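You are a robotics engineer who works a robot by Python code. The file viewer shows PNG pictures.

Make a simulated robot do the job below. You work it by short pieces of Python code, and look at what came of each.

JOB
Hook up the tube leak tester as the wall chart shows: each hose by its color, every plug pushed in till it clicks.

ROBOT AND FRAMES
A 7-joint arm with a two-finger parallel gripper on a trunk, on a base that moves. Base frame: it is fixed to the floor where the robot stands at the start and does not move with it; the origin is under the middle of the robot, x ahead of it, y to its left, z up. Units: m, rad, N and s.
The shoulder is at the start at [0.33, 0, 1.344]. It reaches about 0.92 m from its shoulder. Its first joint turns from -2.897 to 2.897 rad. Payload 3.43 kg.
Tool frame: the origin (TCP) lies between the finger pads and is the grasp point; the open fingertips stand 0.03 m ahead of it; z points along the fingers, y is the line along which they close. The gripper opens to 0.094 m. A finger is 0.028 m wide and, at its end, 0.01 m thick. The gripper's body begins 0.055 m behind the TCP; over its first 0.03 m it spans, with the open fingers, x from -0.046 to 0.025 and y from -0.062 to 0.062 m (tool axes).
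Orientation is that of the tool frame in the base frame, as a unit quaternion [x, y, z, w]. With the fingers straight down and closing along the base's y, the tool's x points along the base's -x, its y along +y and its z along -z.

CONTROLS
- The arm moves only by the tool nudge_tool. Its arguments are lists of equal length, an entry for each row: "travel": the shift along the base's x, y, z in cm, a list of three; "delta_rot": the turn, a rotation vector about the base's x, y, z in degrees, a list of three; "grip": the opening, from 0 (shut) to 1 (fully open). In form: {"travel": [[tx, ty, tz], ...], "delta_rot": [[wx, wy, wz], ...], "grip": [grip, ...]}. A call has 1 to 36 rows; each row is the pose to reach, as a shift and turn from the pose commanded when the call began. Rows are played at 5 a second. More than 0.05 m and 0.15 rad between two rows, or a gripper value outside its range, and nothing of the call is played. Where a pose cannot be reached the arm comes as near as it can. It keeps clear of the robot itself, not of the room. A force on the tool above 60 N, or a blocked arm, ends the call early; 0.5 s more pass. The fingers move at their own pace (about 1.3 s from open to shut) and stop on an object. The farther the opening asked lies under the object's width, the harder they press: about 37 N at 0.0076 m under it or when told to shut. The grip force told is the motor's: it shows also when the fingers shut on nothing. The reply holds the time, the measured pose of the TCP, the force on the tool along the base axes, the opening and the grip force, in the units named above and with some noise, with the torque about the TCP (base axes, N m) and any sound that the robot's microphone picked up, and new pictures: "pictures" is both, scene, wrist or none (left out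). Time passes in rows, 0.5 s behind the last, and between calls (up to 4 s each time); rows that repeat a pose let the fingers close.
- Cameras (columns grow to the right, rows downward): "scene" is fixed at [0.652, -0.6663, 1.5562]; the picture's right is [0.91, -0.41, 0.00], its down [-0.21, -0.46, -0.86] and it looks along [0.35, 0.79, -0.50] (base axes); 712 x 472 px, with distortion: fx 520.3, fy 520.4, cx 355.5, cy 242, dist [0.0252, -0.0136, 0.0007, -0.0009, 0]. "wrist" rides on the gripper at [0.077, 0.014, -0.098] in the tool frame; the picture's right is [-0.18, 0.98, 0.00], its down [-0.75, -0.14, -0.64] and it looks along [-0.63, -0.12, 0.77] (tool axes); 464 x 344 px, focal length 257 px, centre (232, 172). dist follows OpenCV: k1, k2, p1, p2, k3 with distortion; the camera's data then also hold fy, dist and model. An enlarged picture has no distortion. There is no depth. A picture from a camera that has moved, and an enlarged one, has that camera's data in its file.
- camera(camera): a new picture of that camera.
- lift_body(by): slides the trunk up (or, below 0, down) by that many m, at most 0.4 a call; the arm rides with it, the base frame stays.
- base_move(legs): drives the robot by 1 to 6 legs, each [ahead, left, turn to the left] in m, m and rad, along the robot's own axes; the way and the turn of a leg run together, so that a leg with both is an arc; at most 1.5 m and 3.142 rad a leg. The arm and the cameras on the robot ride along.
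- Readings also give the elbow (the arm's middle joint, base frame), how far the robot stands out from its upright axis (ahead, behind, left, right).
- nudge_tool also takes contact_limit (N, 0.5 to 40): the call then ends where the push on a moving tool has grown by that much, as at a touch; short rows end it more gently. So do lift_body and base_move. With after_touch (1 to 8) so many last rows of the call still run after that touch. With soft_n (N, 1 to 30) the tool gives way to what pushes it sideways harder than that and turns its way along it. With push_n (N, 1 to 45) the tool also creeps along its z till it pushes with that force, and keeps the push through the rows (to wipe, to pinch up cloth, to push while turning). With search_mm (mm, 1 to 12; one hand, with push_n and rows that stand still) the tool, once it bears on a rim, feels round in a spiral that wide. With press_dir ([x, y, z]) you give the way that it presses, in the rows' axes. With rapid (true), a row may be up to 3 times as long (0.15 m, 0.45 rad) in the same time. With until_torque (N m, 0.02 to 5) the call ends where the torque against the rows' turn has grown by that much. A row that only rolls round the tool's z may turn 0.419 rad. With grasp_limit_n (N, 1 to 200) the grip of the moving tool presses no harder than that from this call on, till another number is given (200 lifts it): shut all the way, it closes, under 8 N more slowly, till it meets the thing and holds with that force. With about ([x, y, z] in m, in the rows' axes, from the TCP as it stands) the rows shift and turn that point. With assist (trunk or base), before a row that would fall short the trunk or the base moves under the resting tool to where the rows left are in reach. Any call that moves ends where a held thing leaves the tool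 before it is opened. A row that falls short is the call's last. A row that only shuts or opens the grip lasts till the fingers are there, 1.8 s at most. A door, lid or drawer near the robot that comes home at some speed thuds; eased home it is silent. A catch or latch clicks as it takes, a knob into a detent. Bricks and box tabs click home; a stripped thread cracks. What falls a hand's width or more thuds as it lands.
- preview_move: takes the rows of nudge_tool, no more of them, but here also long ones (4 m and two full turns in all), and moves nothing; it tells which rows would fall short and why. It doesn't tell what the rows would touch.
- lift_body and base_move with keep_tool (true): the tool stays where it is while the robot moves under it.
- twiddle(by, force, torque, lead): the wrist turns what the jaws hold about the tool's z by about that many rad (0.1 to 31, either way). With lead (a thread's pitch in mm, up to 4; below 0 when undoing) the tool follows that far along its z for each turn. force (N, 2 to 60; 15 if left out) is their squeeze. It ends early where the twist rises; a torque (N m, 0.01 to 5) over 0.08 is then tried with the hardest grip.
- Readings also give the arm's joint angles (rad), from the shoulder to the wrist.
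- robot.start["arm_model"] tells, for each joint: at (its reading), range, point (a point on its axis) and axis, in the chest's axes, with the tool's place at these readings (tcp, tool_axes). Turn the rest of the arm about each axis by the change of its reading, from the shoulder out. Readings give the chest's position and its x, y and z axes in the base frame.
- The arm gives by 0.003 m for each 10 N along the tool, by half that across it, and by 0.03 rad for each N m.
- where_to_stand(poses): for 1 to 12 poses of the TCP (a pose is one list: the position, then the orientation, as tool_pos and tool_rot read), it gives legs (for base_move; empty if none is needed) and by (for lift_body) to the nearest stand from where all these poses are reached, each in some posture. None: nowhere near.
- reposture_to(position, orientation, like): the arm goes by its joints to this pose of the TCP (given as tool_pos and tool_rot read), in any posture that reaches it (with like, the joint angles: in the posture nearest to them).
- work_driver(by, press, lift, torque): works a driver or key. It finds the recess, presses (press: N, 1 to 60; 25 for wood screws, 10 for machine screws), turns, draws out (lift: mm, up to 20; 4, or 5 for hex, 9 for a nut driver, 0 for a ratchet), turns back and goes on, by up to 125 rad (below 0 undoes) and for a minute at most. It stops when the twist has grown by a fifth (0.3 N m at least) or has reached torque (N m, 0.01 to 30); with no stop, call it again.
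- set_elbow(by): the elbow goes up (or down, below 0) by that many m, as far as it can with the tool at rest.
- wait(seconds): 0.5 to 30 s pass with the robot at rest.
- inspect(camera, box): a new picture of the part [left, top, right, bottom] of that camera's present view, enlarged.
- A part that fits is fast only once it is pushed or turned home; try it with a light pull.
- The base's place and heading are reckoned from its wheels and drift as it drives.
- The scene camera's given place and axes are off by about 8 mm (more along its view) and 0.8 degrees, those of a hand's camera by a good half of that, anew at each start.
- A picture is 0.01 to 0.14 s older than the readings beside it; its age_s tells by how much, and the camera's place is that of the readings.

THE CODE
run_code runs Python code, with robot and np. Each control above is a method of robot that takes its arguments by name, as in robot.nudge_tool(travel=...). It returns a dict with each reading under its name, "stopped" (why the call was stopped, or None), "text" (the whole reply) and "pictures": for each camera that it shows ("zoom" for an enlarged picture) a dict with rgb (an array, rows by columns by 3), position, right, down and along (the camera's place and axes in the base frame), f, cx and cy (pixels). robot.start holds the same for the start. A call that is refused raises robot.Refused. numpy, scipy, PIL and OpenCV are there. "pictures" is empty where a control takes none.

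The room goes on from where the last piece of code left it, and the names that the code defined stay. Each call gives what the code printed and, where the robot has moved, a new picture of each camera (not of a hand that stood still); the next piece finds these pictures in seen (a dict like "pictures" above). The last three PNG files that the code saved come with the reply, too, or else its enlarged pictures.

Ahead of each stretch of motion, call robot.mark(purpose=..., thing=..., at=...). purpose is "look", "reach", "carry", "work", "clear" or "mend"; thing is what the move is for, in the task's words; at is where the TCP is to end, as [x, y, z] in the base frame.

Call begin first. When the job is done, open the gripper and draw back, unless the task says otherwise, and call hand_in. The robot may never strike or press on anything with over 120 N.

Request:
begin()

```text
The code runs in /workdir/runs/start0.
clock: 0.0
tool_pos: [0.5874, 0.3184, 1.1336]
tool_rot: [0.0, 1.0, 0.0, 0.0]
wrist_force: [-0.4, -0.9, -0.2]
moment: [0.02, -0.01, 0.01]
gripper_width: 0.0941
gripper_force: 0.0
joint angles: [-1.855, 1.443, 1.48, 1.923, -1.482, -1.698, -0.058]
elbow: [0.264, 0.3626, 1.2994]
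trunk travel left (down, up): [-0.539, 0.071]
robot x, y, heading: [0.0013, 0.0002, -0.001]
stands out: [0.633, 0.45, 0.451, 0.291]
chest position: [0.3291, -0.0012, 1.3432]
chest axes: [[1.0, 0.0, -0.0001], [0.0, 1.0, -0.0002], [0.0001, 0.0002, 1.0]]
at 0 s; pictures: scene, wrist
```

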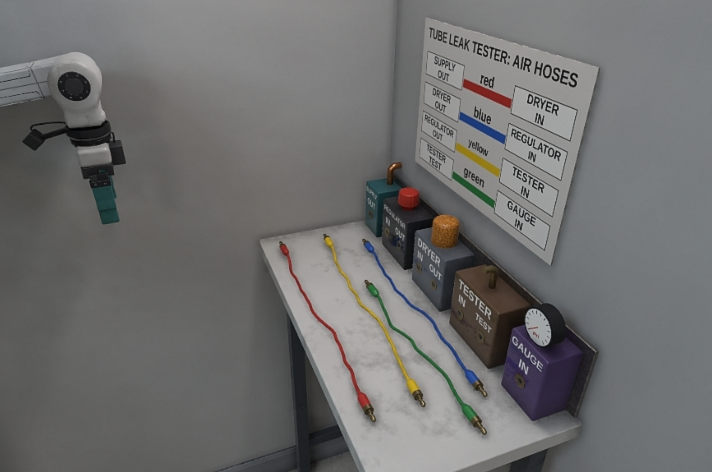

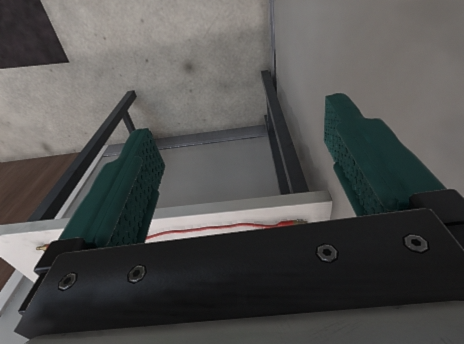

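```python
print(robot.start.keys())
print(robot.start['text'])
print(robot.start['arm_model'])
for k,v in robot.start['pictures'].items():
    print(k,{a:b for a,b in v.items() if a!='rgb'})
from PIL import Image
def zoom(cam,box,name):
    r=robot.inspect(camera=cam,box=box)
    p=r['pictures']['zoom']
    Image.fromarray(p['rgb']).save(name)
    print(name,p['rgb'].shape,{a:b for a,b in p.items() if a!='rgb'})
    return p
z1=zoom('scene',[400,10,620,270],'z1.png')
z2=zoom('scene',[350,150,490,320],'z2.png')
z3=zoom('scene',[440,250,610,430],'z3.png')
```

```text
dict_keys(['stopped', 'text', 'clock', 'tool_pos', 'tool_rot', 'wrist_force', 'moment', 'gripper_width', 'gripper_force', 'joint angles', 'elbow', 'trunk travel left (down, up)', 'robot x, y, heading', 'stands out', 'chest position', 'chest axes', 'pictures', 'arm_model'])
clock: 0.0
tool_pos: [0.5874, 0.3184, 1.1336]
tool_rot: [0.0, 1.0, 0.0, 0.0]
wrist_force: [-0.4, -0.9, -0.2]
moment: [0.02, -0.01, 0.01]
gripper_width: 0.0941
gripper_force: 0.0
joint angles: [-1.855, 1.443, 1.48, 1.923, -1.482, -1.698, -0.058]
elbow: [0.264, 0.3626, 1.2994]
trunk travel left (down, up): [-0.539, 0.071]
robot x, y, heading: [0.0013, 0.0002, -0.001]
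stands out: [0.633, 0.45, 0.451, 0.291]
chest position: [0.3291, -0.0012, 1.3432]
chest axes: [[1.0, 0.0, -0.0001], [0.0, 1.0, -0.0002], [0.0001, 0.0002, 1.0]]
{'at': [-1.85494, 1.44391, 1.48074, 1.92248, -1.48196, -1.69855, -0.05672], 'range': [[-2.86234, 2.86234], [-1.15192, 2.16421], [-2.56563, 2.56563], [0.03491, 2.56563], [-2.86234, 2.86234], [-2.00713, 2.00713], [-3.00197, 3.00197]], 'point': [[-0.0002, -0.0002, 0.1003], [-0.0002, -0.0002, 0.0003], [-0.0311, 0.1058, -0.0138], [-0.0676, 0.364, -0.0433], [0.0392, 0.3954, -0.0332], [0.2571, 0.3184, -0.0047], [0.2571, 0.3184, -0.0747]], 'axis': [[0.0001, 0.0002, -1.0], [0.9599, 0.2803, 0.0002], [-0.278, 0.9522, -0.1264], [0.1218, -0.0956, -0.9879], [0.9903, -0.0557, 0.1274], [-0.0562, -0.9984, -0.0001], [0.0, 0.0001, -1.0]], 'slides': [False, False, False, False, False, False, False], 'tcp': [0.2571, 0.3184, -0.2097], 'tool_axes': [[-1.0, -0.0006, 0.0], [-0.0006, 1.0, 0.0001], [0.0, 0.0001, -1.0]]}
scene {'position': array([ 0.652 , -0.6663,  1.5562]), 'right': array([ 0.9132, -0.4076,  0.    ]), 'down': array([-0.2053, -0.4599, -0.8639]), 'along': array([ 0.3521,  0.7889, -0.5036]), 'f': 520.3, 'cx': 355.5, 'cy': 242.0, 'fy': 520.4, 'dist': array([ 0.0252, -0.0136,  0.0007, -0.0009,  0.    ]), 'model': 'radial', 'age_s': 0.08}
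wrist {'position': array([0.5096, 0.3319, 1.232 ]), 'right': array([ 0.1848,  0.9828, -0.0021]), 'down': array([ 0.7533, -0.1403,  0.6424]), 'along': array([ 0.6311, -0.1202, -0.7663]), 'f': 257.0, 'cx': 232.0, 'cy': 172.0, 'age_s': 0.086}
z1.png (475, 712, 3) {'position': array([ 0.652 , -0.6663,  1.5562]), 'right': array([ 0.9132, -0.4076,  0.    ]), 'down': array([-0.2053, -0.4599, -0.8639]), 'along': array([ 0.3521,  0.7889, -0.5036]), 'f': 953.0, 'cx': 74.1, 'cy': 423.3, 'age_s': 0.08}
z2.png (475, 712, 3) {'position': array([ 0.652 , -0.6663,  1.5562]), 'right': array([ 0.9132, -0.4076,  0.    ]), 'down': array([-0.2053, -0.4599, -0.8639]), 'along': array([ 0.3521,  0.7889, -0.5036]), 'f': 1454.5, 'cx': 175.7, 'cy': 256.8, 'age_s': 0.08}
z3.png (475, 712, 3) {'position': array([ 0.652 , -0.6663,  1.5562]), 'right': array([ 0.9132, -0.4076,  0.    ]), 'down': array([-0.2053, -0.4599, -0.8639]), 'along': array([ 0.3521,  0.7889, -0.5036]), 'f': 1377.5, 'cx': -91.3, 'cy': -20.9, 'age_s': 0.08}
at 0 s; pictures: z1.png, z2.png, z3.png
```

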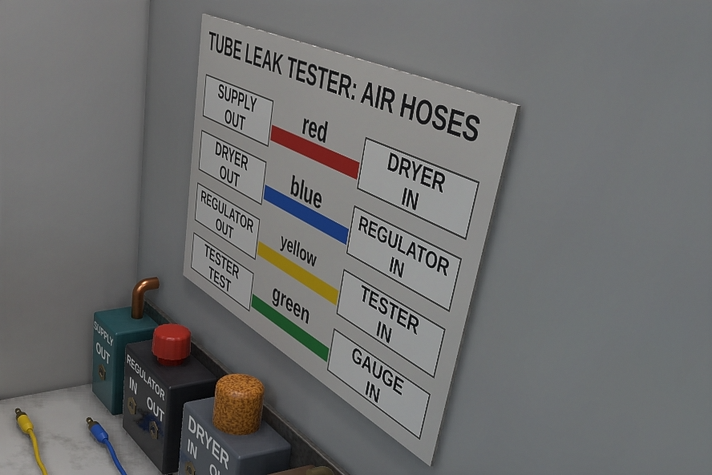

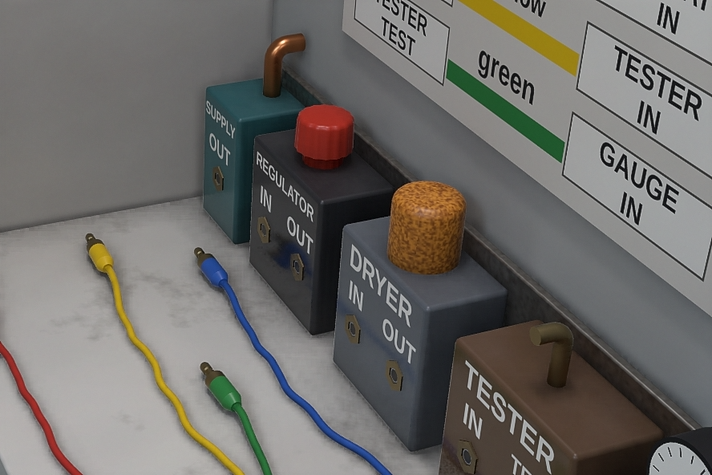

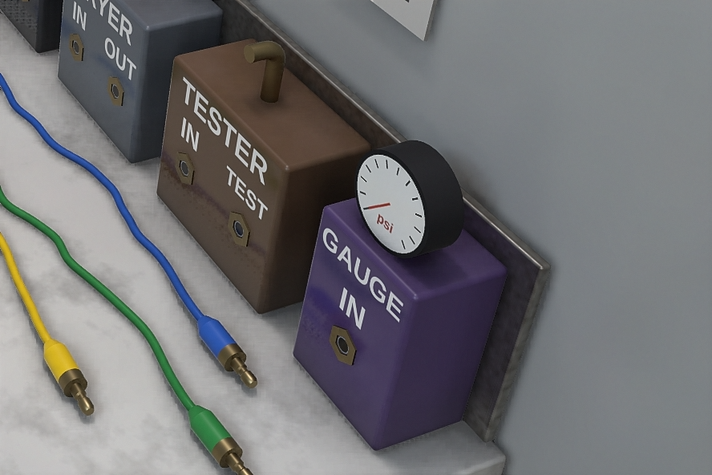

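```python
z4=zoom('scene',[260,220,400,310],'z4.png')
z5=zoom('scene',[345,355,500,450],'z5.png')
z6=zoom('scene',[0,40,200,240],'z6.png')
```

```text
z4.png (475, 712, 3) {'position': array([ 0.652 , -0.6663,  1.5562]), 'right': array([ 0.9132, -0.4076,  0.    ]), 'down': array([-0.2053, -0.4599, -0.8639]), 'along': array([ 0.3521,  0.7889, -0.5036]), 'f': 2649.6, 'cx': 485.4, 'cy': 120.4, 'age_s': 0.08}
z5.png (475, 712, 3) {'position': array([ 0.652 , -0.6663,  1.5562]), 'right': array([ 0.9132, -0.4076,  0.    ]), 'down': array([-0.2053, -0.4599, -0.8639]), 'along': array([ 0.3521,  0.7889, -0.5036]), 'f': 2395.6, 'cx': 48.2, 'cy': -498.5, 'age_s': 0.08}
z6.png (475, 712, 3) {'position': array([ 0.652 , -0.6663,  1.5562]), 'right': array([ 0.9132, -0.4076,  0.    ]), 'down': array([-0.2053, -0.4599, -0.8639]), 'along': array([ 0.3521,  0.7889, -0.5036]), 'f': 1241.3, 'cx': 867.5, 'cy': 479.5, 'age_s': 0.08}
at 0 s; pictures: z4.png, z5.png, z6.png
```

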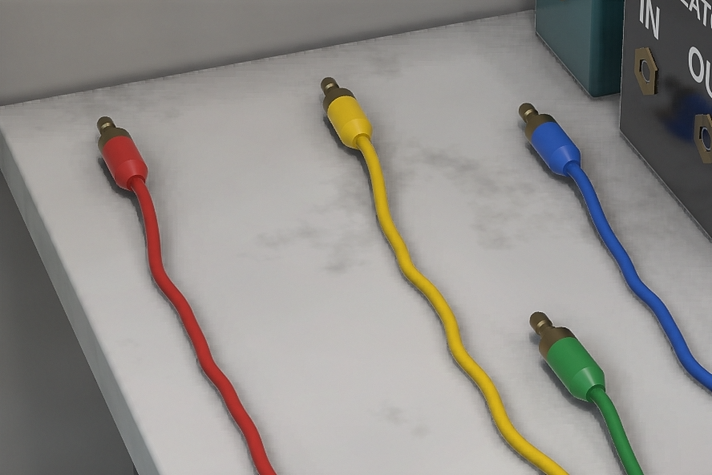

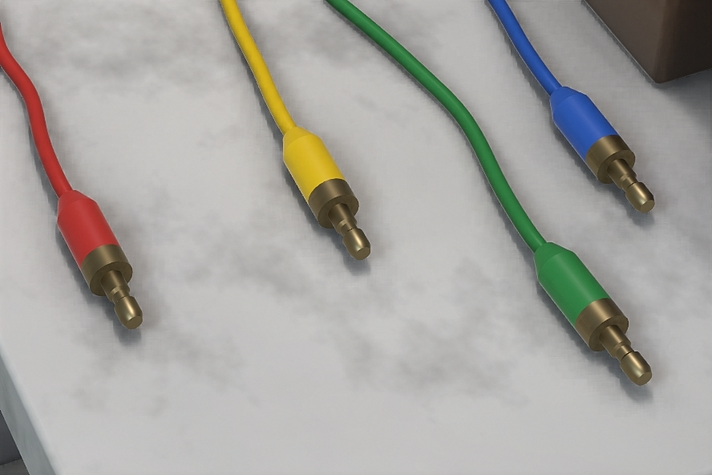

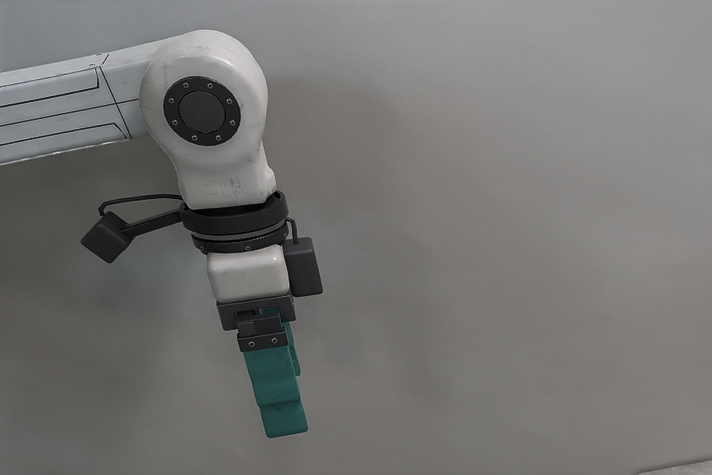

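```python
w1=zoom('wrist',[240,170,350,250],'w1.png')
w2=zoom('wrist',[0,205,100,280],'w2.png')
z7=zoom('scene',[245,220,325,280],'z7.png')
```

```text
w1.png (344, 464, 3) {'position': array([0.5096, 0.3319, 1.232 ]), 'right': array([ 0.1848,  0.9828, -0.0021]), 'down': array([ 0.7533, -0.1403,  0.6424]), 'along': array([ 0.6311, -0.1202, -0.7663]), 'f': 1084.1, 'cx': -33.7, 'cy': 11.7, 'age_s': 0.086}
w2.png (344, 464, 3) {'position': array([0.5096, 0.3319, 1.232 ]), 'right': array([ 0.1848,  0.9828, -0.0021]), 'down': array([ 0.7533, -0.1403,  0.6424]), 'along': array([ 0.6311, -0.1202, -0.7663]), 'f': 1178.8, 'cx': 1064.1, 'cy': -151.4, 'age_s': 0.086}
z7.png (475, 712, 3) {'position': array([ 0.652 , -0.6663,  1.5562]), 'right': array([ 0.9132, -0.4076,  0.    ]), 'down': array([-0.2053, -0.4599, -0.8639]), 'along': array([ 0.3521,  0.7889, -0.5036]), 'f': 4113.6, 'cx': 912.5, 'cy': 174.1, 'age_s': 0.08}
at 0 s; pictures: w1.png, w2.png, z7.png
```

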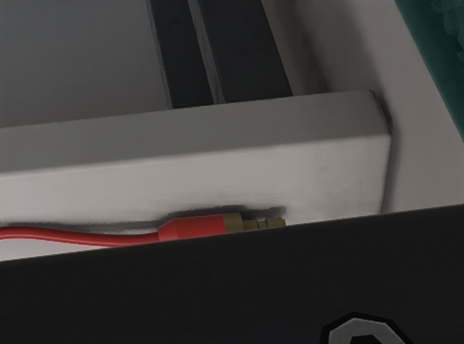

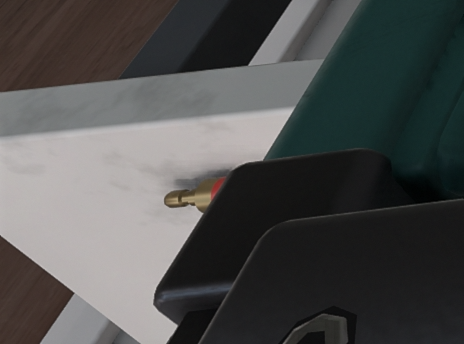

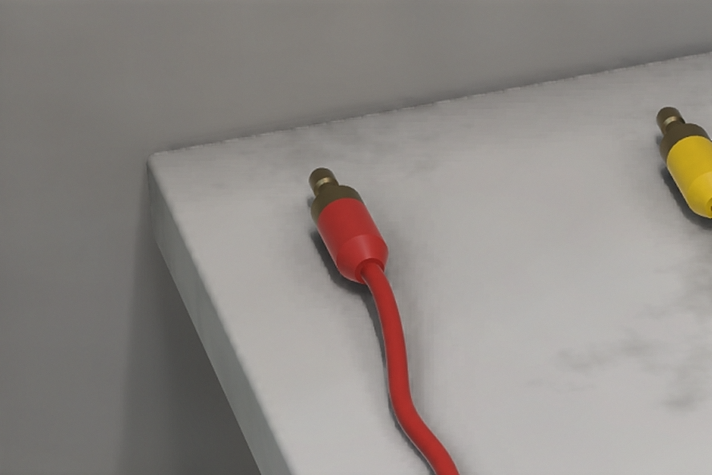

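```python
import cv2
from scipy.spatial.transform import Rotation as Rot
np.set_printoptions(precision=4,suppress=True,linewidth=160)
def ray(p,u,v):
    if 'dist' in p:
        K=np.array([[p['f'],0,p['cx']],[0,p['fy'],p['cy']],[0,0,1]])
        x,y=cv2.undistortPoints(np.array([[[u,v]]],float),K,p['dist'])[0,0]
    else:
        x=(u-p['cx'])/p['f'];y=(v-p['cy'])/p['f']
    d=p['right']*x+p['down']*y+p['along']
    return np.array(p['position']),d/np.linalg.norm(d)
def tri(rs):
    A=np.zeros((3,3));b=np.zeros(3)
    for o,d in rs:
        M=np.eye(3)-np.outer(d,d);A+=M;b+=M@o
    X=np.linalg.solve(A,b)
    return X,[float(np.linalg.norm(np.cross(X-o,d))) for o,d in rs]
def onp(p,u,v,val,ax=2):
    o,d=ray(p,u,v);return o+d*(val-o[ax])/d[ax]
def proj(p,X):
    d=np.asarray(X)-p['position']
    x=d@p['right']/(d@p['along']);y=d@p['down']/(d@p['along'])
    return np.array([p['cx']+p['f']*x,p['cy']+p['f']*y]).T
print(tri([ray(z7,149,157),ray(w1,390,134)]))
print(tri([ray(z7,319,174),ray(w1,286,223)]))
print(tri([ray(z5,134,324),ray(w2,164,200)]))
```

```text
(array([0.8861, 0.4511, 0.9066]), [0.005053340376258267, 0.005053340376258285])
(array([0.9281, 0.4045, 0.9153]), [0.004939109343697218, 0.004939109343697352])
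(array([ 0.9041, -0.1723,  0.9152]), [0.0003135615714245745, 0.0003135615714242759])
at 0 s; pictures: none, as the robot has not moved
```

```python
S=robot.start['pictures']['scene']
ZT=0.907
print('table',[onp(S,*q,ZT) for q in [(260,239),(362,221),(581,425),(364,470),(470,470)]])
print('box bases')
for n,p,q in [('sup L',z2,(204,206)),('sup R',z2,(235,243)),('reg L',z2,(251,262)),('reg R',z2,(313,335)),('dry L',z2,(334,361)),('dry R',z2,(413,451)),('tes L',z3,(157,196)),('tes R',z3,(260,314)),('gau L',z3,(294,354)),('gau R',z3,(377,450)),('gau RB',z3,(463,419))]:
    print(n,onp(p,*q,ZT))
print('plugs')
for n,p,a,b in [('redL',z4,(105,121),(136,183)),('yelL',z4,(328,81),(363,142)),('bluL',z4,(526,108),(573,168)),('grnL',z4,(538,317),(596,394)),
 ('redR',z5,(134,324),(66,194)),('yelR',z5,(362,256),(291,131)),('bluR',z5,(647,208),(556,90)),('grnR',z5,(643,380),(540,246))]:
    A=onp(p,*a,ZT+0.01);B=onp(p,*b,ZT+.01);print(n,A,B,np.linalg.norm(A-B),np.degrees(np.arctan2(*(A-B)[[1,0]])))
```

```text
table [array([0.894 , 0.4616, 0.907 ]), array([1.1669, 0.445 , 0.907 ]), array([ 1.1953, -0.3015,  0.907 ]), array([ 0.8568, -0.2372,  0.907 ]), array([ 0.9934, -0.2979,  0.907 ])]
box bases
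sup L [1.169  0.4267 0.907 ]
sup R [1.1648 0.3515 0.907 ]
reg L [1.1628 0.3153 0.907 ]
reg R [1.1563 0.1902 0.907 ]
dry L [1.1534 0.1506 0.907 ]
dry R [1.1488 0.027  0.907 ]
tes L [ 1.1436 -0.0137  0.907 ]
tes R [ 1.1388 -0.1449  0.907 ]
gau L [ 1.1368 -0.1832  0.907 ]
gau R [ 1.1334 -0.2656  0.907 ]
gau RB [ 1.1967 -0.2682  0.907 ]
plugs
redL [0.9323 0.4087 0.917 ] [0.9287 0.3483 0.917 ] 0.06052663802942497 86.5508471920137
yelL [1.0439 0.4017 0.917 ] [1.0378 0.3401 0.917 ] 0.06188939279286583 84.36074422951506
bluL [1.1217 0.3379 0.917 ] [1.1182 0.2783 0.917 ] 0.0596701158250517 86.65896504115823
grnL [1.0517 0.1744 0.917 ] [1.0499 0.1148 0.917 ] 0.059664382368108976 88.26496778445522
redR [ 0.9031 -0.1739  0.917 ] [ 0.9062 -0.1123  0.917 ] 0.06171121834879706 -92.86389155556905
yelR [ 0.9874 -0.1796  0.917 ] [ 0.9938 -0.118   0.917 ] 0.06192458988826731 -95.92197980606113
bluR [ 1.0901 -0.2016  0.917 ] [ 1.0942 -0.1399  0.917 ] 0.06181711343985915 -93.80215981525453
grnR [ 1.0443 -0.2619  0.917 ] [ 1.0459 -0.2008  0.917 ] 0.06113683381913493 -91.45882972308333
at 0 s; pictures: none, as the robot has not moved
```

```python
s1=zoom('scene',[355,190,445,260],'s1.png')
s2=zoom('scene',[405,250,510,345],'s2.png')
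s3=zoom('scene',[480,350,570,425],'s3.png')
```

```text
s1.png (475, 712, 3) {'position': array([ 0.652 , -0.6663,  1.5562]), 'right': array([ 0.9132, -0.4076,  0.    ]), 'down': array([-0.2053, -0.4599, -0.8639]), 'along': array([ 0.3521,  0.7889, -0.5036]), 'f': 3526.6, 'cx': 54.4, 'cy': 352.5, 'age_s': 0.08}
s2.png (475, 712, 3) {'position': array([ 0.652 , -0.6663,  1.5562]), 'right': array([ 0.9132, -0.4076,  0.    ]), 'down': array([-0.2053, -0.4599, -0.8639]), 'along': array([ 0.3521,  0.7889, -0.5036]), 'f': 2603.9, 'cx': -154.0, 'cy': -39.9, 'age_s': 0.08}
s3.png (475, 712, 3) {'position': array([ 0.652 , -0.6663,  1.5562]), 'right': array([ 0.9132, -0.4076,  0.    ]), 'down': array([-0.2053, -0.4599, -0.8639]), 'along': array([ 0.3521,  0.7889, -0.5036]), 'f': 3306.2, 'cx': -717.3, 'cy': -682.9, 'age_s': 0.08}
at 0 s; pictures: s1.png, s2.png, s3.png
```

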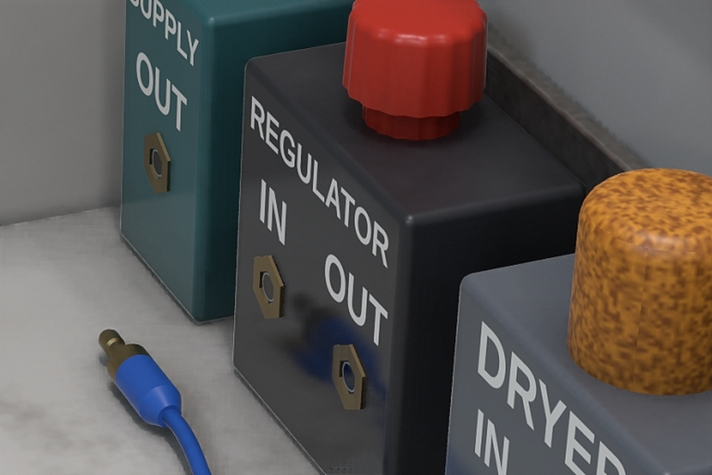

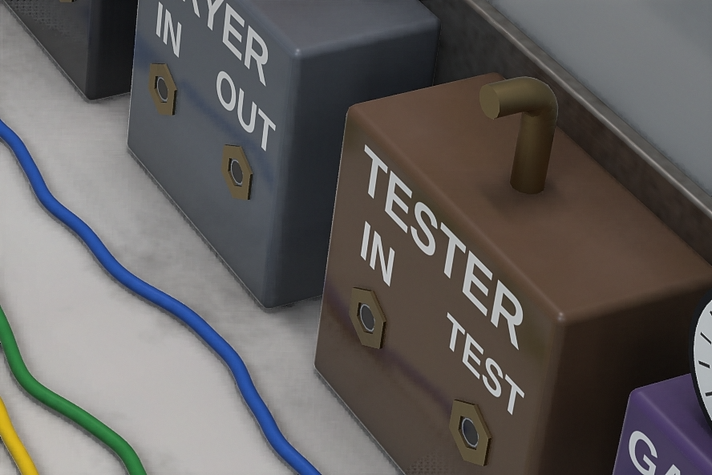

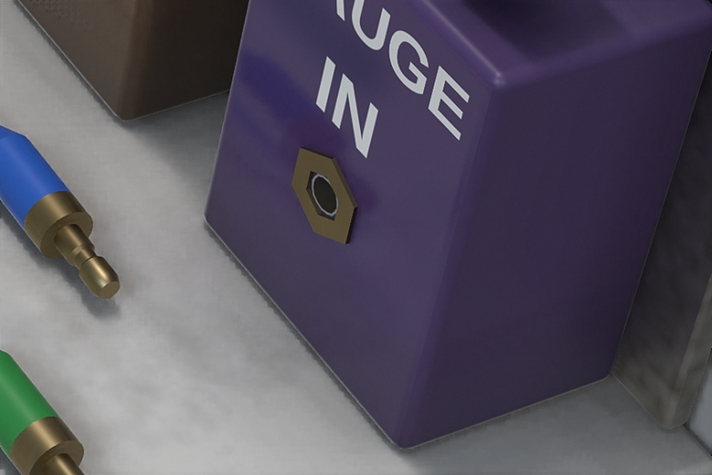

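```python
Pb=np.array([[1.169,.4267],[1.1648,.3515],[1.1628,.3153],[1.1563,.1902],[1.1534,.1506],[1.1488,.027],[1.1436,-.0137],[1.1388,-.1449],[1.1368,-.1832],[1.1334,-.2656]])
k,c=np.polyfit(Pb[:,1],Pb[:,0],1);print(k,c,np.degrees(np.arctan(k)))
nrm=np.array([1,-k,0]);nrm/=np.linalg.norm(nrm);P0=np.array([c,0,0])
def onface(p,u,v,off=0):
    o,d=ray(p,u,v);return o+d*((P0+off*nrm-o)@nrm)/(d@nrm)
sock_px={'SO':(s1,157,162),'RI':(s1,268,287),'RO':(s1,348,377),'DI':(s2,162,89),'DO':(s2,236,172),'TI':(s2,367,318),'TT':(s2,470,432),'GI':(s3,324,195)}
sock0={n:onface(*v,off=-0.002) for n,v in sock_px.items()}
for n,v in sock0.items():print(n,v)
print('tops',onface(s1,246,60),onface(s1,409,220),onface(s2,297,52),onface(s2,560,320),onface(s3,497,80))
print('hex',onface(s3,300,148),onface(s3,348,243),onface(s3,314,173),onface(s3,333,216))
print('knobs',onface(z2,427,196,.035),onface(z2,325,113,.035),onface(z3,400,145,.025),onface(z2,290,35,.04))
im=S['rgb']
hp={'red':[(287,255),(291,274),(303,291),(313,313),(333,331),(341,349),(346,367),(354,375),(359,394)],
'yel':[(332,246),(336,264),(346,277),(351,290),(361,304),(380,323),(393,349),(409,380)],
'blu':[(373,252),(384,274),(395,291),(413,306),(430,319),(442,338),(454,352),(467,371)],
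'grn':[(378,296),(389,323),(404,335),(417,350),(437,366),(449,380),(463,406)]}
for n,q in hp.items():
    X=np.array([onp(S,*a,ZT+.004) for a in q]);print(n,np.linalg.norm(np.diff(X,axis=0),axis=1).sum());print(X[:,:2].T)
# plug dims
for q in [(643,380),(628,351),(607,326),(595,313),(553,262),(540,246)]: print(onp(z5,*q,ZT+.01))
print(np.linalg.norm(onp(z5,572,326,ZT+.01)-onp(z5,611,298,ZT+.01)))
```

```text
0.05203777128495722 1.1463264947099774 2.9788577630569013
SO [1.1645 0.3882 0.9553]
RI [1.1593 0.2869 0.9548]
RO [1.1558 0.2214 0.9545]
DI [1.1507 0.1231 0.9544]
DO [1.1473 0.058  0.9541]
TI [ 1.1421 -0.0432  0.9542]
TT [ 1.1385 -0.1122  0.9545]
GI [ 1.1327 -0.2241  0.9541]
tops [1.1627 0.3154 1.0294] [1.1561 0.1878 1.0303] [1.1477 0.0255 1.0299] [ 1.1387 -0.1461  1.028 ] [ 1.1325 -0.2662  1.0286]
hex [ 1.1354 -0.2109  0.9571] [ 1.1342 -0.2333  0.9457] [ 1.135  -0.2173  0.9545] [ 1.1345 -0.2266  0.9485]
knobs [1.1863 0.0939 1.0745] [1.1947 0.2564 1.0693] [ 1.1605 -0.2083  1.0831] [1.2039 0.3364 1.1053]
red 0.4706395565747163
[[ 0.9307  0.9144  0.9176  0.9112  0.9271  0.9216  0.9119  0.9169  0.907 ]
 [ 0.3547  0.2738  0.2016  0.1223  0.055   0.0025 -0.0435 -0.0667 -0.1092]]
yel 0.4712354536560624
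[[ 1.0431  1.0214  1.0215  1.0118  1.0109  1.0193  1.008   0.997 ]
 [ 0.3501  0.2711  0.2129  0.1634  0.1101  0.0398 -0.0361 -0.1152]]
blu 0.4263630137842537
[[ 1.1219  1.1034  1.0955  1.1046  1.1144  1.1056  1.1049  1.0988]
 [ 0.2842  0.1894  0.1221  0.061   0.0109 -0.0466 -0.0879 -0.1373]]
grn 0.325798613999566
[[ 1.0548  1.0353  1.0449  1.0465  1.058   1.0588  1.0482]
 [ 0.1207  0.0327 -0.0103 -0.0562 -0.1059 -0.1426 -0.1996]]
[ 1.0443 -0.2619  0.917 ]
[ 1.0468 -0.2503  0.917 ]
[ 1.0466 -0.2389  0.917 ]
[ 1.0462 -0.2327  0.917 ]
[ 1.0459 -0.2086  0.917 ]
[ 1.0459 -0.2008  0.917 ]
0.019387372552610468
at 0 s; pictures: none, as the robot has not moved
```

```python
a1=zoom('scene',[190,380,370,472],'a1.png')
a2=zoom('wrist',[200,0,360,140],'a2.png')
a3=zoom('scene',[15,105,145,230],'a3.png')
T0=np.array(robot.start['tool_pos'])
for n,q in [('tipR',(308,431)),('tipL',(268,437)),('darkbox lowR',(323,292)),('darkbox upR',(312,238)),('darkbox lowL',(294,296)),('cam low',(111,263)),('cam left',(80,242)),('cam top',(107,211)),('cam right',(133,238)),('wrist R',(267,90)),('wrist top',(205,30)),('flangeR',(277,185)),('ringR',(288,205))]:
    print(n,onp(z6,*q,T0[1],1)-T0)
```

```text
a1.png (475, 712, 3) {'position': array([ 0.652 , -0.6663,  1.5562]), 'right': array([ 0.9132, -0.4076,  0.    ]), 'down': array([-0.2053, -0.4599, -0.8639]), 'along': array([ 0.3521,  0.7889, -0.5036]), 'f': 2068.1, 'cx': 654.3, 'cy': -489.1, 'age_s': 0.08}
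a2.png (344, 464, 3) {'position': array([0.5096, 0.3319, 1.232 ]), 'right': array([ 0.1848,  0.9828, -0.0021]), 'down': array([ 0.7533, -0.1403,  0.6424]), 'along': array([ 0.6311, -0.1202, -0.7663]), 'f': 631.5, 'cx': 114.1, 'cy': 422.6, 'age_s': 0.086}
a3.png (475, 712, 3) {'position': array([ 0.652 , -0.6663,  1.5562]), 'right': array([ 0.9132, -0.4076,  0.    ]), 'down': array([-0.2053, -0.4599, -0.8639]), 'along': array([ 0.3521,  0.7889, -0.5036]), 'f': 1987.7, 'cx': 1389.2, 'cy': 520.6, 'age_s': 0.08}
tipR [ 0.0134  0.     -0.0445]
tipL [-0.0159 -0.     -0.0435]
darkbox lowR [0.048  0.     0.0684]
darkbox upR [0.0492 0.     0.1111]
darkbox lowL [0.0274 0.     0.0685]
cam low [-0.084   0.      0.1116]
cam left [-0.0984  0.      0.1292]
cam top [-0.0764  0.      0.1486]
cam right [-0.0658  0.      0.1275]
wrist R [0.0426 0.     0.22  ]
wrist top [0.0134 0.     0.2625]
flangeR [0.0343 0.     0.1533]
ringR [0.0383 0.     0.1379]
at 0 s; pictures: a1.png, a2.png, a3.png
```

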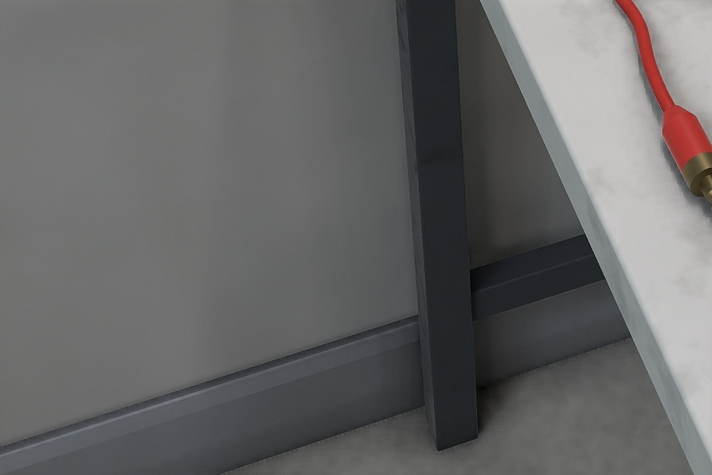

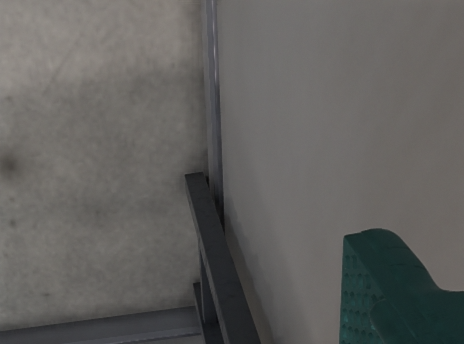

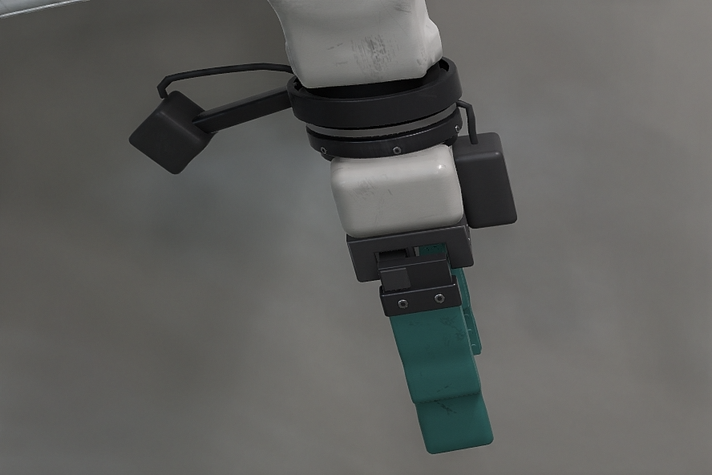

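```python
print('skirt floor scene',onp(a1,230,470,0),onp(a1,420,406,0),onp(a1,625,338,0),'leg',onp(a1,438,451,0))
print('skirt floor wrist',onp(a2,201,5,0),onp(a2,208,170,0),'leg',onp(a2,186,175,0),onp(a2,205,172,0))
print('back skirt',onp(a2,5,331,0),onp(a2,190,306,0))
def Rtool(az,tilt):
    # plug axis heading az (deg); fingers lean toward the plug's tip by tilt
    a=np.radians(az);t=np.radians(tilt)
    u=np.array([np.cos(a),np.sin(a),0]);up=np.array([0,0,1.])
    z=np.sin(t)*u-np.cos(t)*up;x=-np.cos(t)*u-np.sin(t)*up
    return Rot.from_matrix(np.c_[x,np.cross(z,x),z])
def pose(p,R):return [float(v) for v in list(p)+list(R.as_quat())]
TL=20
ps=[pose([1.13,.388,.976],Rtool(-3,TL)),pose([1.10,-.224,.976],Rtool(-3,TL)),pose([1.12,.06,.976],Rtool(-3,TL)),
pose([.93,.36,.94],Rtool(87,TL)),pose([1.095,.30,.94],Rtool(87,TL)),pose([1.04,.36,.94],Rtool(87,TL)),pose([1.05,.13,.94],Rtool(87,TL)),
pose([.905,-.13,.94],Rtool(-93,TL)),pose([1.07,-.16,.94],Rtool(-93,TL)),pose([1.045,-.22,.94],Rtool(-93,TL))]
print(robot.where_to_stand(poses=ps))
```

```text
skirt floor scene [0.7717 0.4683 0.    ] [0.9354 0.4617 0.    ] [1.1231 0.4531 0.    ] leg [0.9355 0.4145 0.    ]
skirt floor wrist [0.6734 0.4434 0.    ] [0.9396 0.4307 0.    ] leg [0.9412 0.3884 0.    ] [0.9423 0.4247 0.    ]
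back skirt [ 1.2121 -0.0548  0.    ] [1.2253 0.3651 0.    ]
{'stopped': None, 'text': 'legs: [[0.3, 0.075, 0.0]]\nby: 0.0', 'legs': [[0.3, 0.075, 0.0]], 'by': 0.0, 'pictures': {}}
at 0 s; pictures: scene, wrist
```

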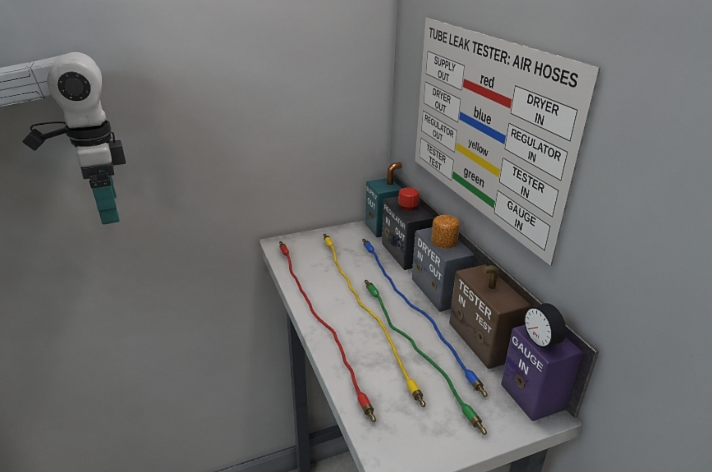

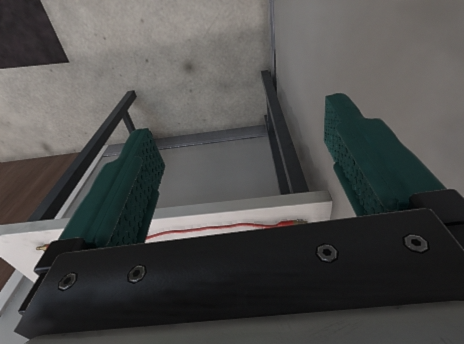

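```python
AM=robot.start['arm_model']
q0=np.array(AM['at']);JP=np.array(AM['point']);JA=np.array(AM['axis']);JR=np.array(AM['range'])
def fk(q):
    R=np.eye(3);t=np.zeros(3);pts=[];axs=[]
    for i in range(7):
        pts.append(R@JP[i]+t);axs.append(R@JA[i])
        Ri=Rot.from_rotvec(JA[i]*(q[i]-q0[i])).as_matrix()
        t=R@(JP[i]-Ri@JP[i])+t;R=R@Ri
    return R@np.array(AM['tcp'])+t,R@np.array(AM['tool_axes']).T,np.array(pts),np.array(axs)
def ik(q,p,R,it=60):
    q=q.copy()
    for _ in range(it):
        P,M,pts,axs=fk(q)
        e=np.r_[p-P,(R*Rot.from_matrix(M).inv()).as_rotvec()*.3]
        if np.linalg.norm(e)<1e-4:break
        J=np.r_[np.cross(axs,P-pts).T,axs.T*.3]
        dq=J.T@np.linalg.solve(J@J.T+1e-4*np.eye(6),e)
        q=np.clip(q+dq*min(1,.15/np.abs(dq).max()),JR[:,0],JR[:,1])
    return q,np.linalg.norm(e)
TL=15
seq=[('bL',[1.095,.30,.94],87),('RI',[1.13,.287,.98],-3),('bR',[1.07,-.16,.94],-93),('DO',[1.12,.06,.98],-3),('gL',[1.05,.13,.94],87),('TT',[1.11,-.11,.98],-3),('gR',[1.045,-.22,.94],-93),('GI',[1.105,-.224,.98],-3),('yR',[.99,-.14,.94],-93),('TI',[1.115,-.04,.98],-3),('yL',[1.04,.36,.94],87),('RO',[1.13,.22,.98],-3),('rL',[.93,.36,.94],87),('SO',[1.14,.388,.98],-3),('rR',[.905,-.13,.94],-93),('DI',[1.125,.123,.98],-3)]
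for ch in ([.63,-.03,1.343],[.61,-.02,1.343]):
    q=q0.copy();print(ch)
    for n,p,az in seq:
        q,e=ik(q,np.array(p)-ch,Rtool(az,TL),200);print(n,q.round(2),round(e,4),(fk(q)[2][3]+ch).round(2))
```

```text
[0.63, -0.03, 1.343]
bL [-1.27  1.13  1.49  1.29 -0.86 -1.51 -1.54] 0.0 [0.77 0.28 1.19]
RI [-1.33  1.23  1.56  1.26 -1.27 -1.22  0.12] 0.0 [0.75 0.3  1.22]
bR [-0.75  1.14  1.73  1.61 -1.31 -1.25  0.74] 0.0 [0.9  0.17 1.18]
DO [-1.15  1.14  1.59  1.71 -1.01 -1.38 -0.51] 0.0 [0.8  0.26 1.19]
gL [-1.26  0.89  1.47  1.76 -0.65 -1.85 -1.85] 0.0 [0.76 0.23 1.11]
TT [-0.79  1.1   1.56  1.77 -0.9  -1.51 -0.89] 0.0 [0.89 0.18 1.17]
gR [-0.62  1.16  1.76  1.65 -1.29 -1.21  0.56] 0.0 [0.93 0.14 1.19]
GI [-0.49  1.1   1.51  1.66 -0.87 -1.55 -1.08] 0.0 [0.94 0.09 1.18]
yR [-0.88  1.24  1.92  1.89 -1.28 -1.14  0.55] 0.0 [0.88 0.21 1.21]
TI [-0.94  1.18  1.64  1.76 -0.99 -1.4  -0.79] 0.0 [0.86 0.23 1.2 ]
yL [-1.45  1.12  1.5   1.34 -0.86 -1.49 -1.42] 0.0 [0.71 0.3  1.18]
RO [-1.31  1.22  1.6   1.43 -1.21 -1.24 -0.09] 0.0 [0.76 0.3  1.22]
rL [-1.78  1.1   1.62  1.66 -0.84 -1.53 -1.41] 0.0 [0.6  0.3  1.17]
SO [-1.25  1.24  1.47  0.86 -1.37 -1.2   0.47] 0.0 [0.78 0.29 1.23]
rR [-1.12  1.03  1.93  2.16 -1.06 -1.38  0.51] 0.0 [0.8  0.23 1.14]
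DI [-1.24  1.05  1.46  1.63 -0.98 -1.44 -0.28] 0.0 [0.77 0.26 1.16]
[0.61, -0.02, 1.343]
bL [-1.2   1.13  1.47  1.23 -0.87 -1.51 -1.55] 0.0 [0.77 0.28 1.19]
RI [-1.27  1.23  1.54  1.21 -1.27 -1.22  0.11] 0.0 [0.75 0.3  1.22]
bR [-0.69  1.14  1.7   1.53 -1.33 -1.25  0.77] 0.0 [0.89 0.17 1.18]
DO [-1.08  1.15  1.57  1.64 -1.02 -1.37 -0.51] 0.0 [0.8  0.26 1.19]
gL [-1.18  0.92  1.45  1.69 -0.68 -1.82 -1.88] 0.0 [0.76 0.24 1.12]
TT [-0.73  1.12  1.54  1.69 -0.92 -1.48 -0.88] 0.0 [0.88 0.18 1.18]
gR [-0.57  1.16  1.73  1.57 -1.31 -1.21  0.6 ] 0.0 [0.91 0.13 1.19]
GI [-0.43  1.13  1.5   1.57 -0.9  -1.51 -1.06] 0.0 [0.93 0.09 1.19]
yR [-0.83  1.23  1.88  1.82 -1.3  -1.15  0.58] 0.0 [0.87 0.21 1.21]
TI [-0.88  1.19  1.62  1.69 -1.01 -1.38 -0.78] 0.0 [0.86 0.22 1.21]
yL [-1.38  1.13  1.5   1.29 -0.87 -1.48 -1.44] 0.0 [0.71 0.3  1.19]
RO [-1.24  1.23  1.58  1.37 -1.21 -1.23 -0.1 ] 0.0 [0.76 0.3  1.22]
rL [-1.72  1.1   1.61  1.64 -0.84 -1.53 -1.45] 0.0 [0.6  0.31 1.17]
SO [-1.19  1.24  1.45  0.8  -1.37 -1.19  0.47] 0.0 [0.78 0.29 1.23]
rR [-1.05  1.04  1.89  2.1  -1.08 -1.36  0.51] 0.0 [0.8  0.23 1.15]
DI [-1.17  1.07  1.45  1.57 -0.99 -1.42 -0.29] 0.0 [0.77 0.27 1.17]
at 0 s; pictures: none, as the robot has not moved
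```

```python
robot.mark(purpose='reach',thing='blue hose',at=[0.877,0.288,1.134])
r=robot.base_move(legs=[[0.29,-0.03,0]])
print(r['text'])
c=robot.camera(camera='wrist');print(c.keys(),c['text'])
```

```text
clock: 3.0
tool_pos: [0.8824, 0.297, 1.1331]
tool_rot: [-0.003, 1.0, 0.0, 0.0]
wrist_force: [-0.1, 0.3, -1.0]
moment: [-0.01, -0.02, -0.02]
gripper_width: 0.0941
gripper_force: 0.0
joint angles: [-1.855, 1.443, 1.482, 1.922, -1.482, -1.698, -0.056]
elbow: [0.5568, 0.3385, 1.2997]
trunk travel left (down, up): [-0.539, 0.071]
robot x, y, heading: [0.298, -0.0273, 0.008]
stands out: [0.634, 0.45, 0.451, 0.307]
chest position: [0.6286, -0.024, 1.3445]
chest axes: [[1.0, 0.0068, -0.0002], [-0.0068, 1.0, -0.0002], [0.0002, 0.0002, 1.0]]
dict_keys(['stopped', 'text', 'taken', 'pictures']) taken
at 3 s; pictures: scene, wrist
```

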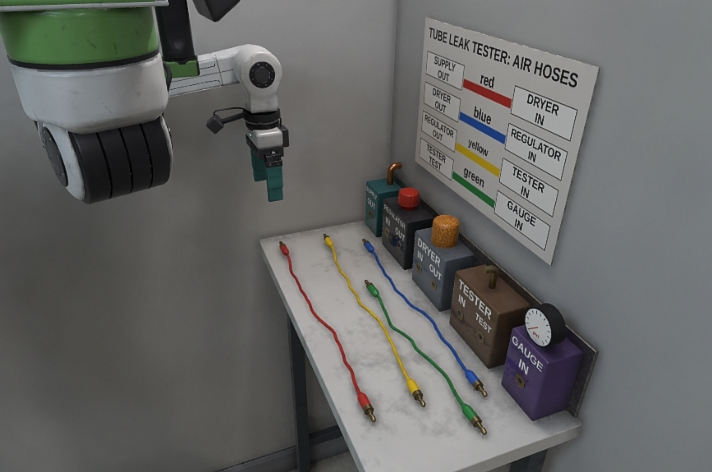

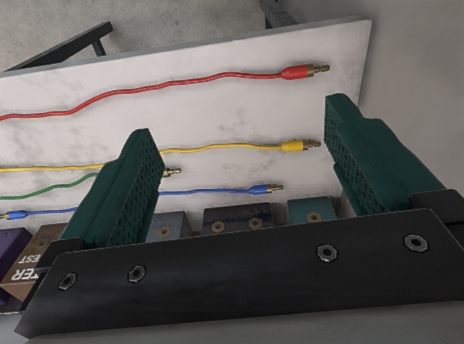

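```python
def campose(n=8):
    ps=[robot.camera(camera='wrist')['pictures']['wrist'] for _ in range(n)]
    P=np.array([p['position'] for p in ps])
    Rs=Rot.from_matrix(np.array([np.c_[p['right'],p['down'],p['along']] for p in ps]))
    return P.mean(0),Rs.mean(),P.std(0),np.degrees((Rs*Rs.mean().inv()).as_rotvec().std(0))
cp1=campose(12);print(cp1[0],cp1[2],cp1[3])
def zoom(cam,box,name=None,cp=None,up=1):
    p=dict(robot.inspect(camera=cam,box=[int(round(b)) for b in box])['pictures']['zoom'])
    if cp is not None:
        M=cp[1].as_matrix();p.update(position=cp[0],right=M[:,0],down=M[:,1],along=M[:,2])
    if up!=1:
        p['rgb']=cv2.resize(p['rgb'],None,fx=up,fy=up,interpolation=cv2.INTER_CUBIC)
        p['f']*=up;p['cx']*=up;p['cy']*=up
    p['cam']=cam
    if name:Image.fromarray(p['rgb']).save(name)
    return p
b1=zoom('wrist',[240,170,340,245],'b1.png',cp1,2)
b2=zoom('wrist',[140,160,250,245],'b2.png',cp1,2)
b3=zoom('wrist',[230,10,420,160],'b3.png',cp1,2)
```

```text
[0.8046 0.3096 1.2324] [0. 0. 0.] [0. 0. 0.]
at 3 s; pictures: b1.png, b2.png, b3.png
```

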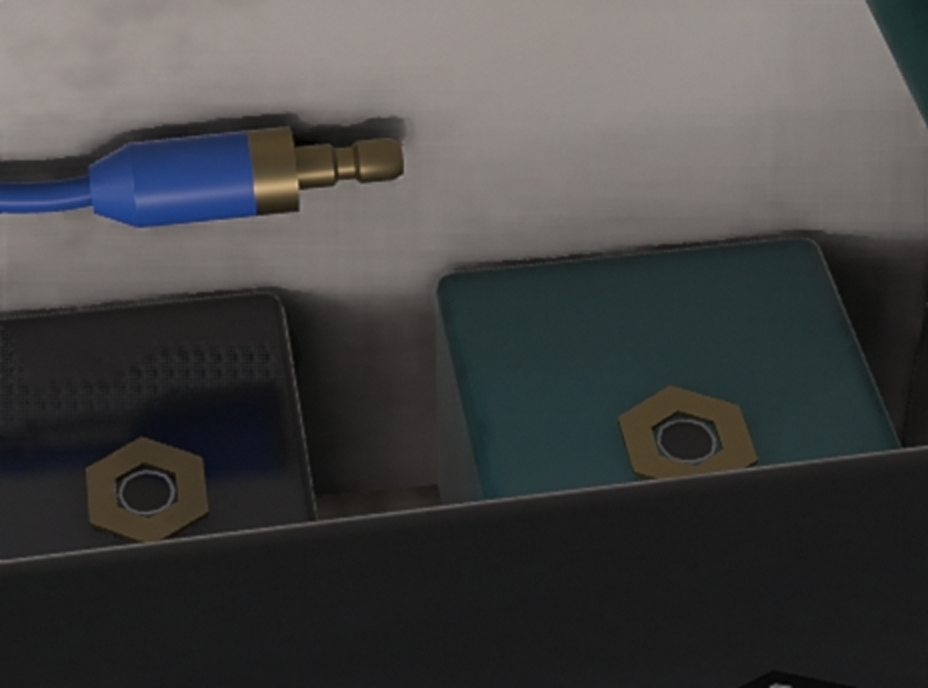

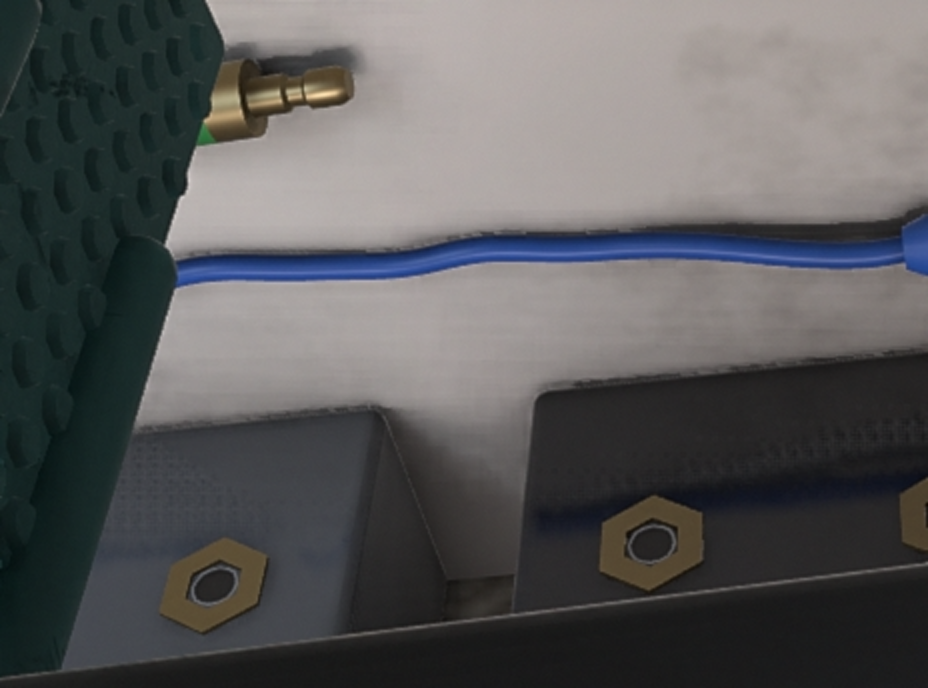

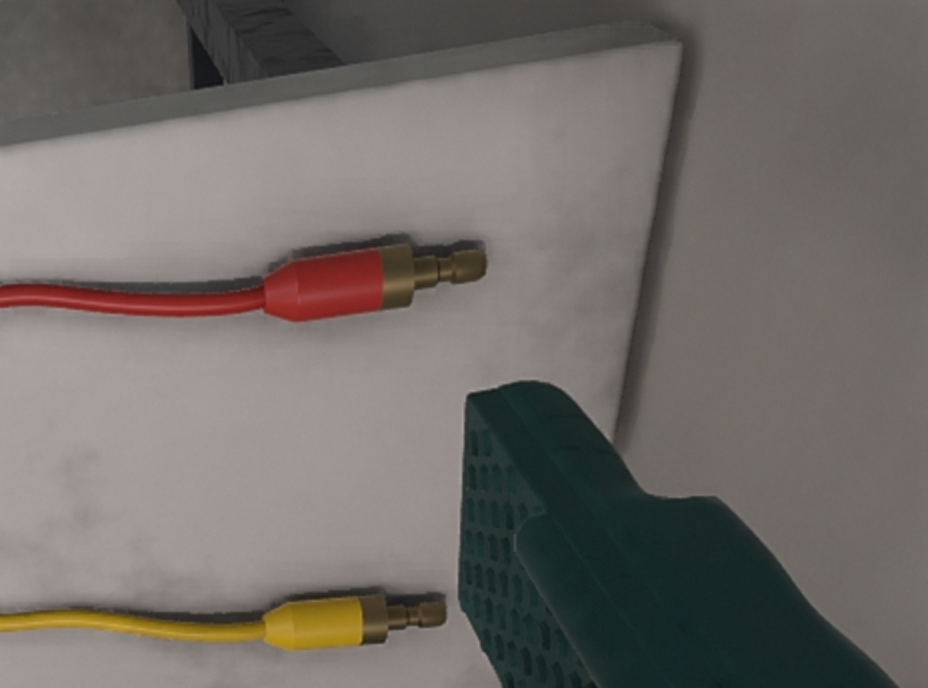

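```python
obs=[]
def add(n,p,u,v):obs.append((n,{k:x for k,x in p.items() if k!='rgb'},u,v))
for p in (z4,z5,z7,s1,s2,s3,z2,z3):p['cam']='scene'
for n,v in sock_px.items():add(n,*v)
add('SO',b1,688,437);add('RI',b1,147,490);add('RO',b2,652,542);add('DI',b2,214,585)
add('bLt',b1,404,158);add('bLt',z4,525,107);add('bLr',b1,90,192);add('bLr',z4,573,168)
add('gLt',b2,351,84);add('gLt',z4,537,316)
add('rLt',b3,485,262);add('rLt',z7,318,173);add('rLr',b3,266,296);add('rLr',z7,370,270)
add('yLt',b3,445,613);add('yLt',z4,327,81);add('yLr',b3,265,630);add('yLr',z4,363,142)
add('corner',b3,681,42);add('corner',z7,149,157)
for n in sorted(set(o[0] for o in obs)):
    rs=[ray(*o[1:]) for o in obs if o[0]==n]
    if len(rs)>1:print(n,*tri(rs))
f1=zoom('wrist',[310,85,400,190],'f1.png',cp1,2)
f2=zoom('wrist',[95,118,185,218],'f2.png',cp1,2)
f3=zoom('scene',[225,130,315,210],'f3.png',None,1.5)
```

```text
DI [1.1513 0.1246 0.9527] [0.0006262499306066506, 0.000626249930606637]
RI [1.1579 0.2868 0.9528] [0.002346322640010969, 0.0023463226400111856]
RO [1.1552 0.222  0.9527] [0.0016547612309011916, 0.0016547612309015477]
SO [1.1617 0.3863 0.9532] [0.00360890231482769, 0.0036089023148276997]
bLr [1.1191 0.2833 0.9118] [0.0023202000079677845, 0.0023202000079676705]
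bLt [1.1213 0.3426 0.9123] [0.00307980995089238, 0.0030798099508925103]
corner [0.8855 0.4498 0.9117] [0.002812587465069933, 0.0028125874650700936]
gLt [1.0528 0.1806 0.9118] [0.001765151678239381, 0.001765151678239716]
rLr [0.9264 0.3494 0.9159] [0.002715574675237357, 0.0027155746752374993]
rLt [0.9272 0.4054 0.919 ] [0.003278083533117006, 0.003278083533117016]
yLr [1.037  0.3438 0.9128] [0.002893317952189032, 0.0028933179521891373]
yLt [1.0404 0.4015 0.9148] [0.0038295539176123753, 0.0038295539176122395]
at 3 s; pictures: f1.png, f2.png, f3.png
```

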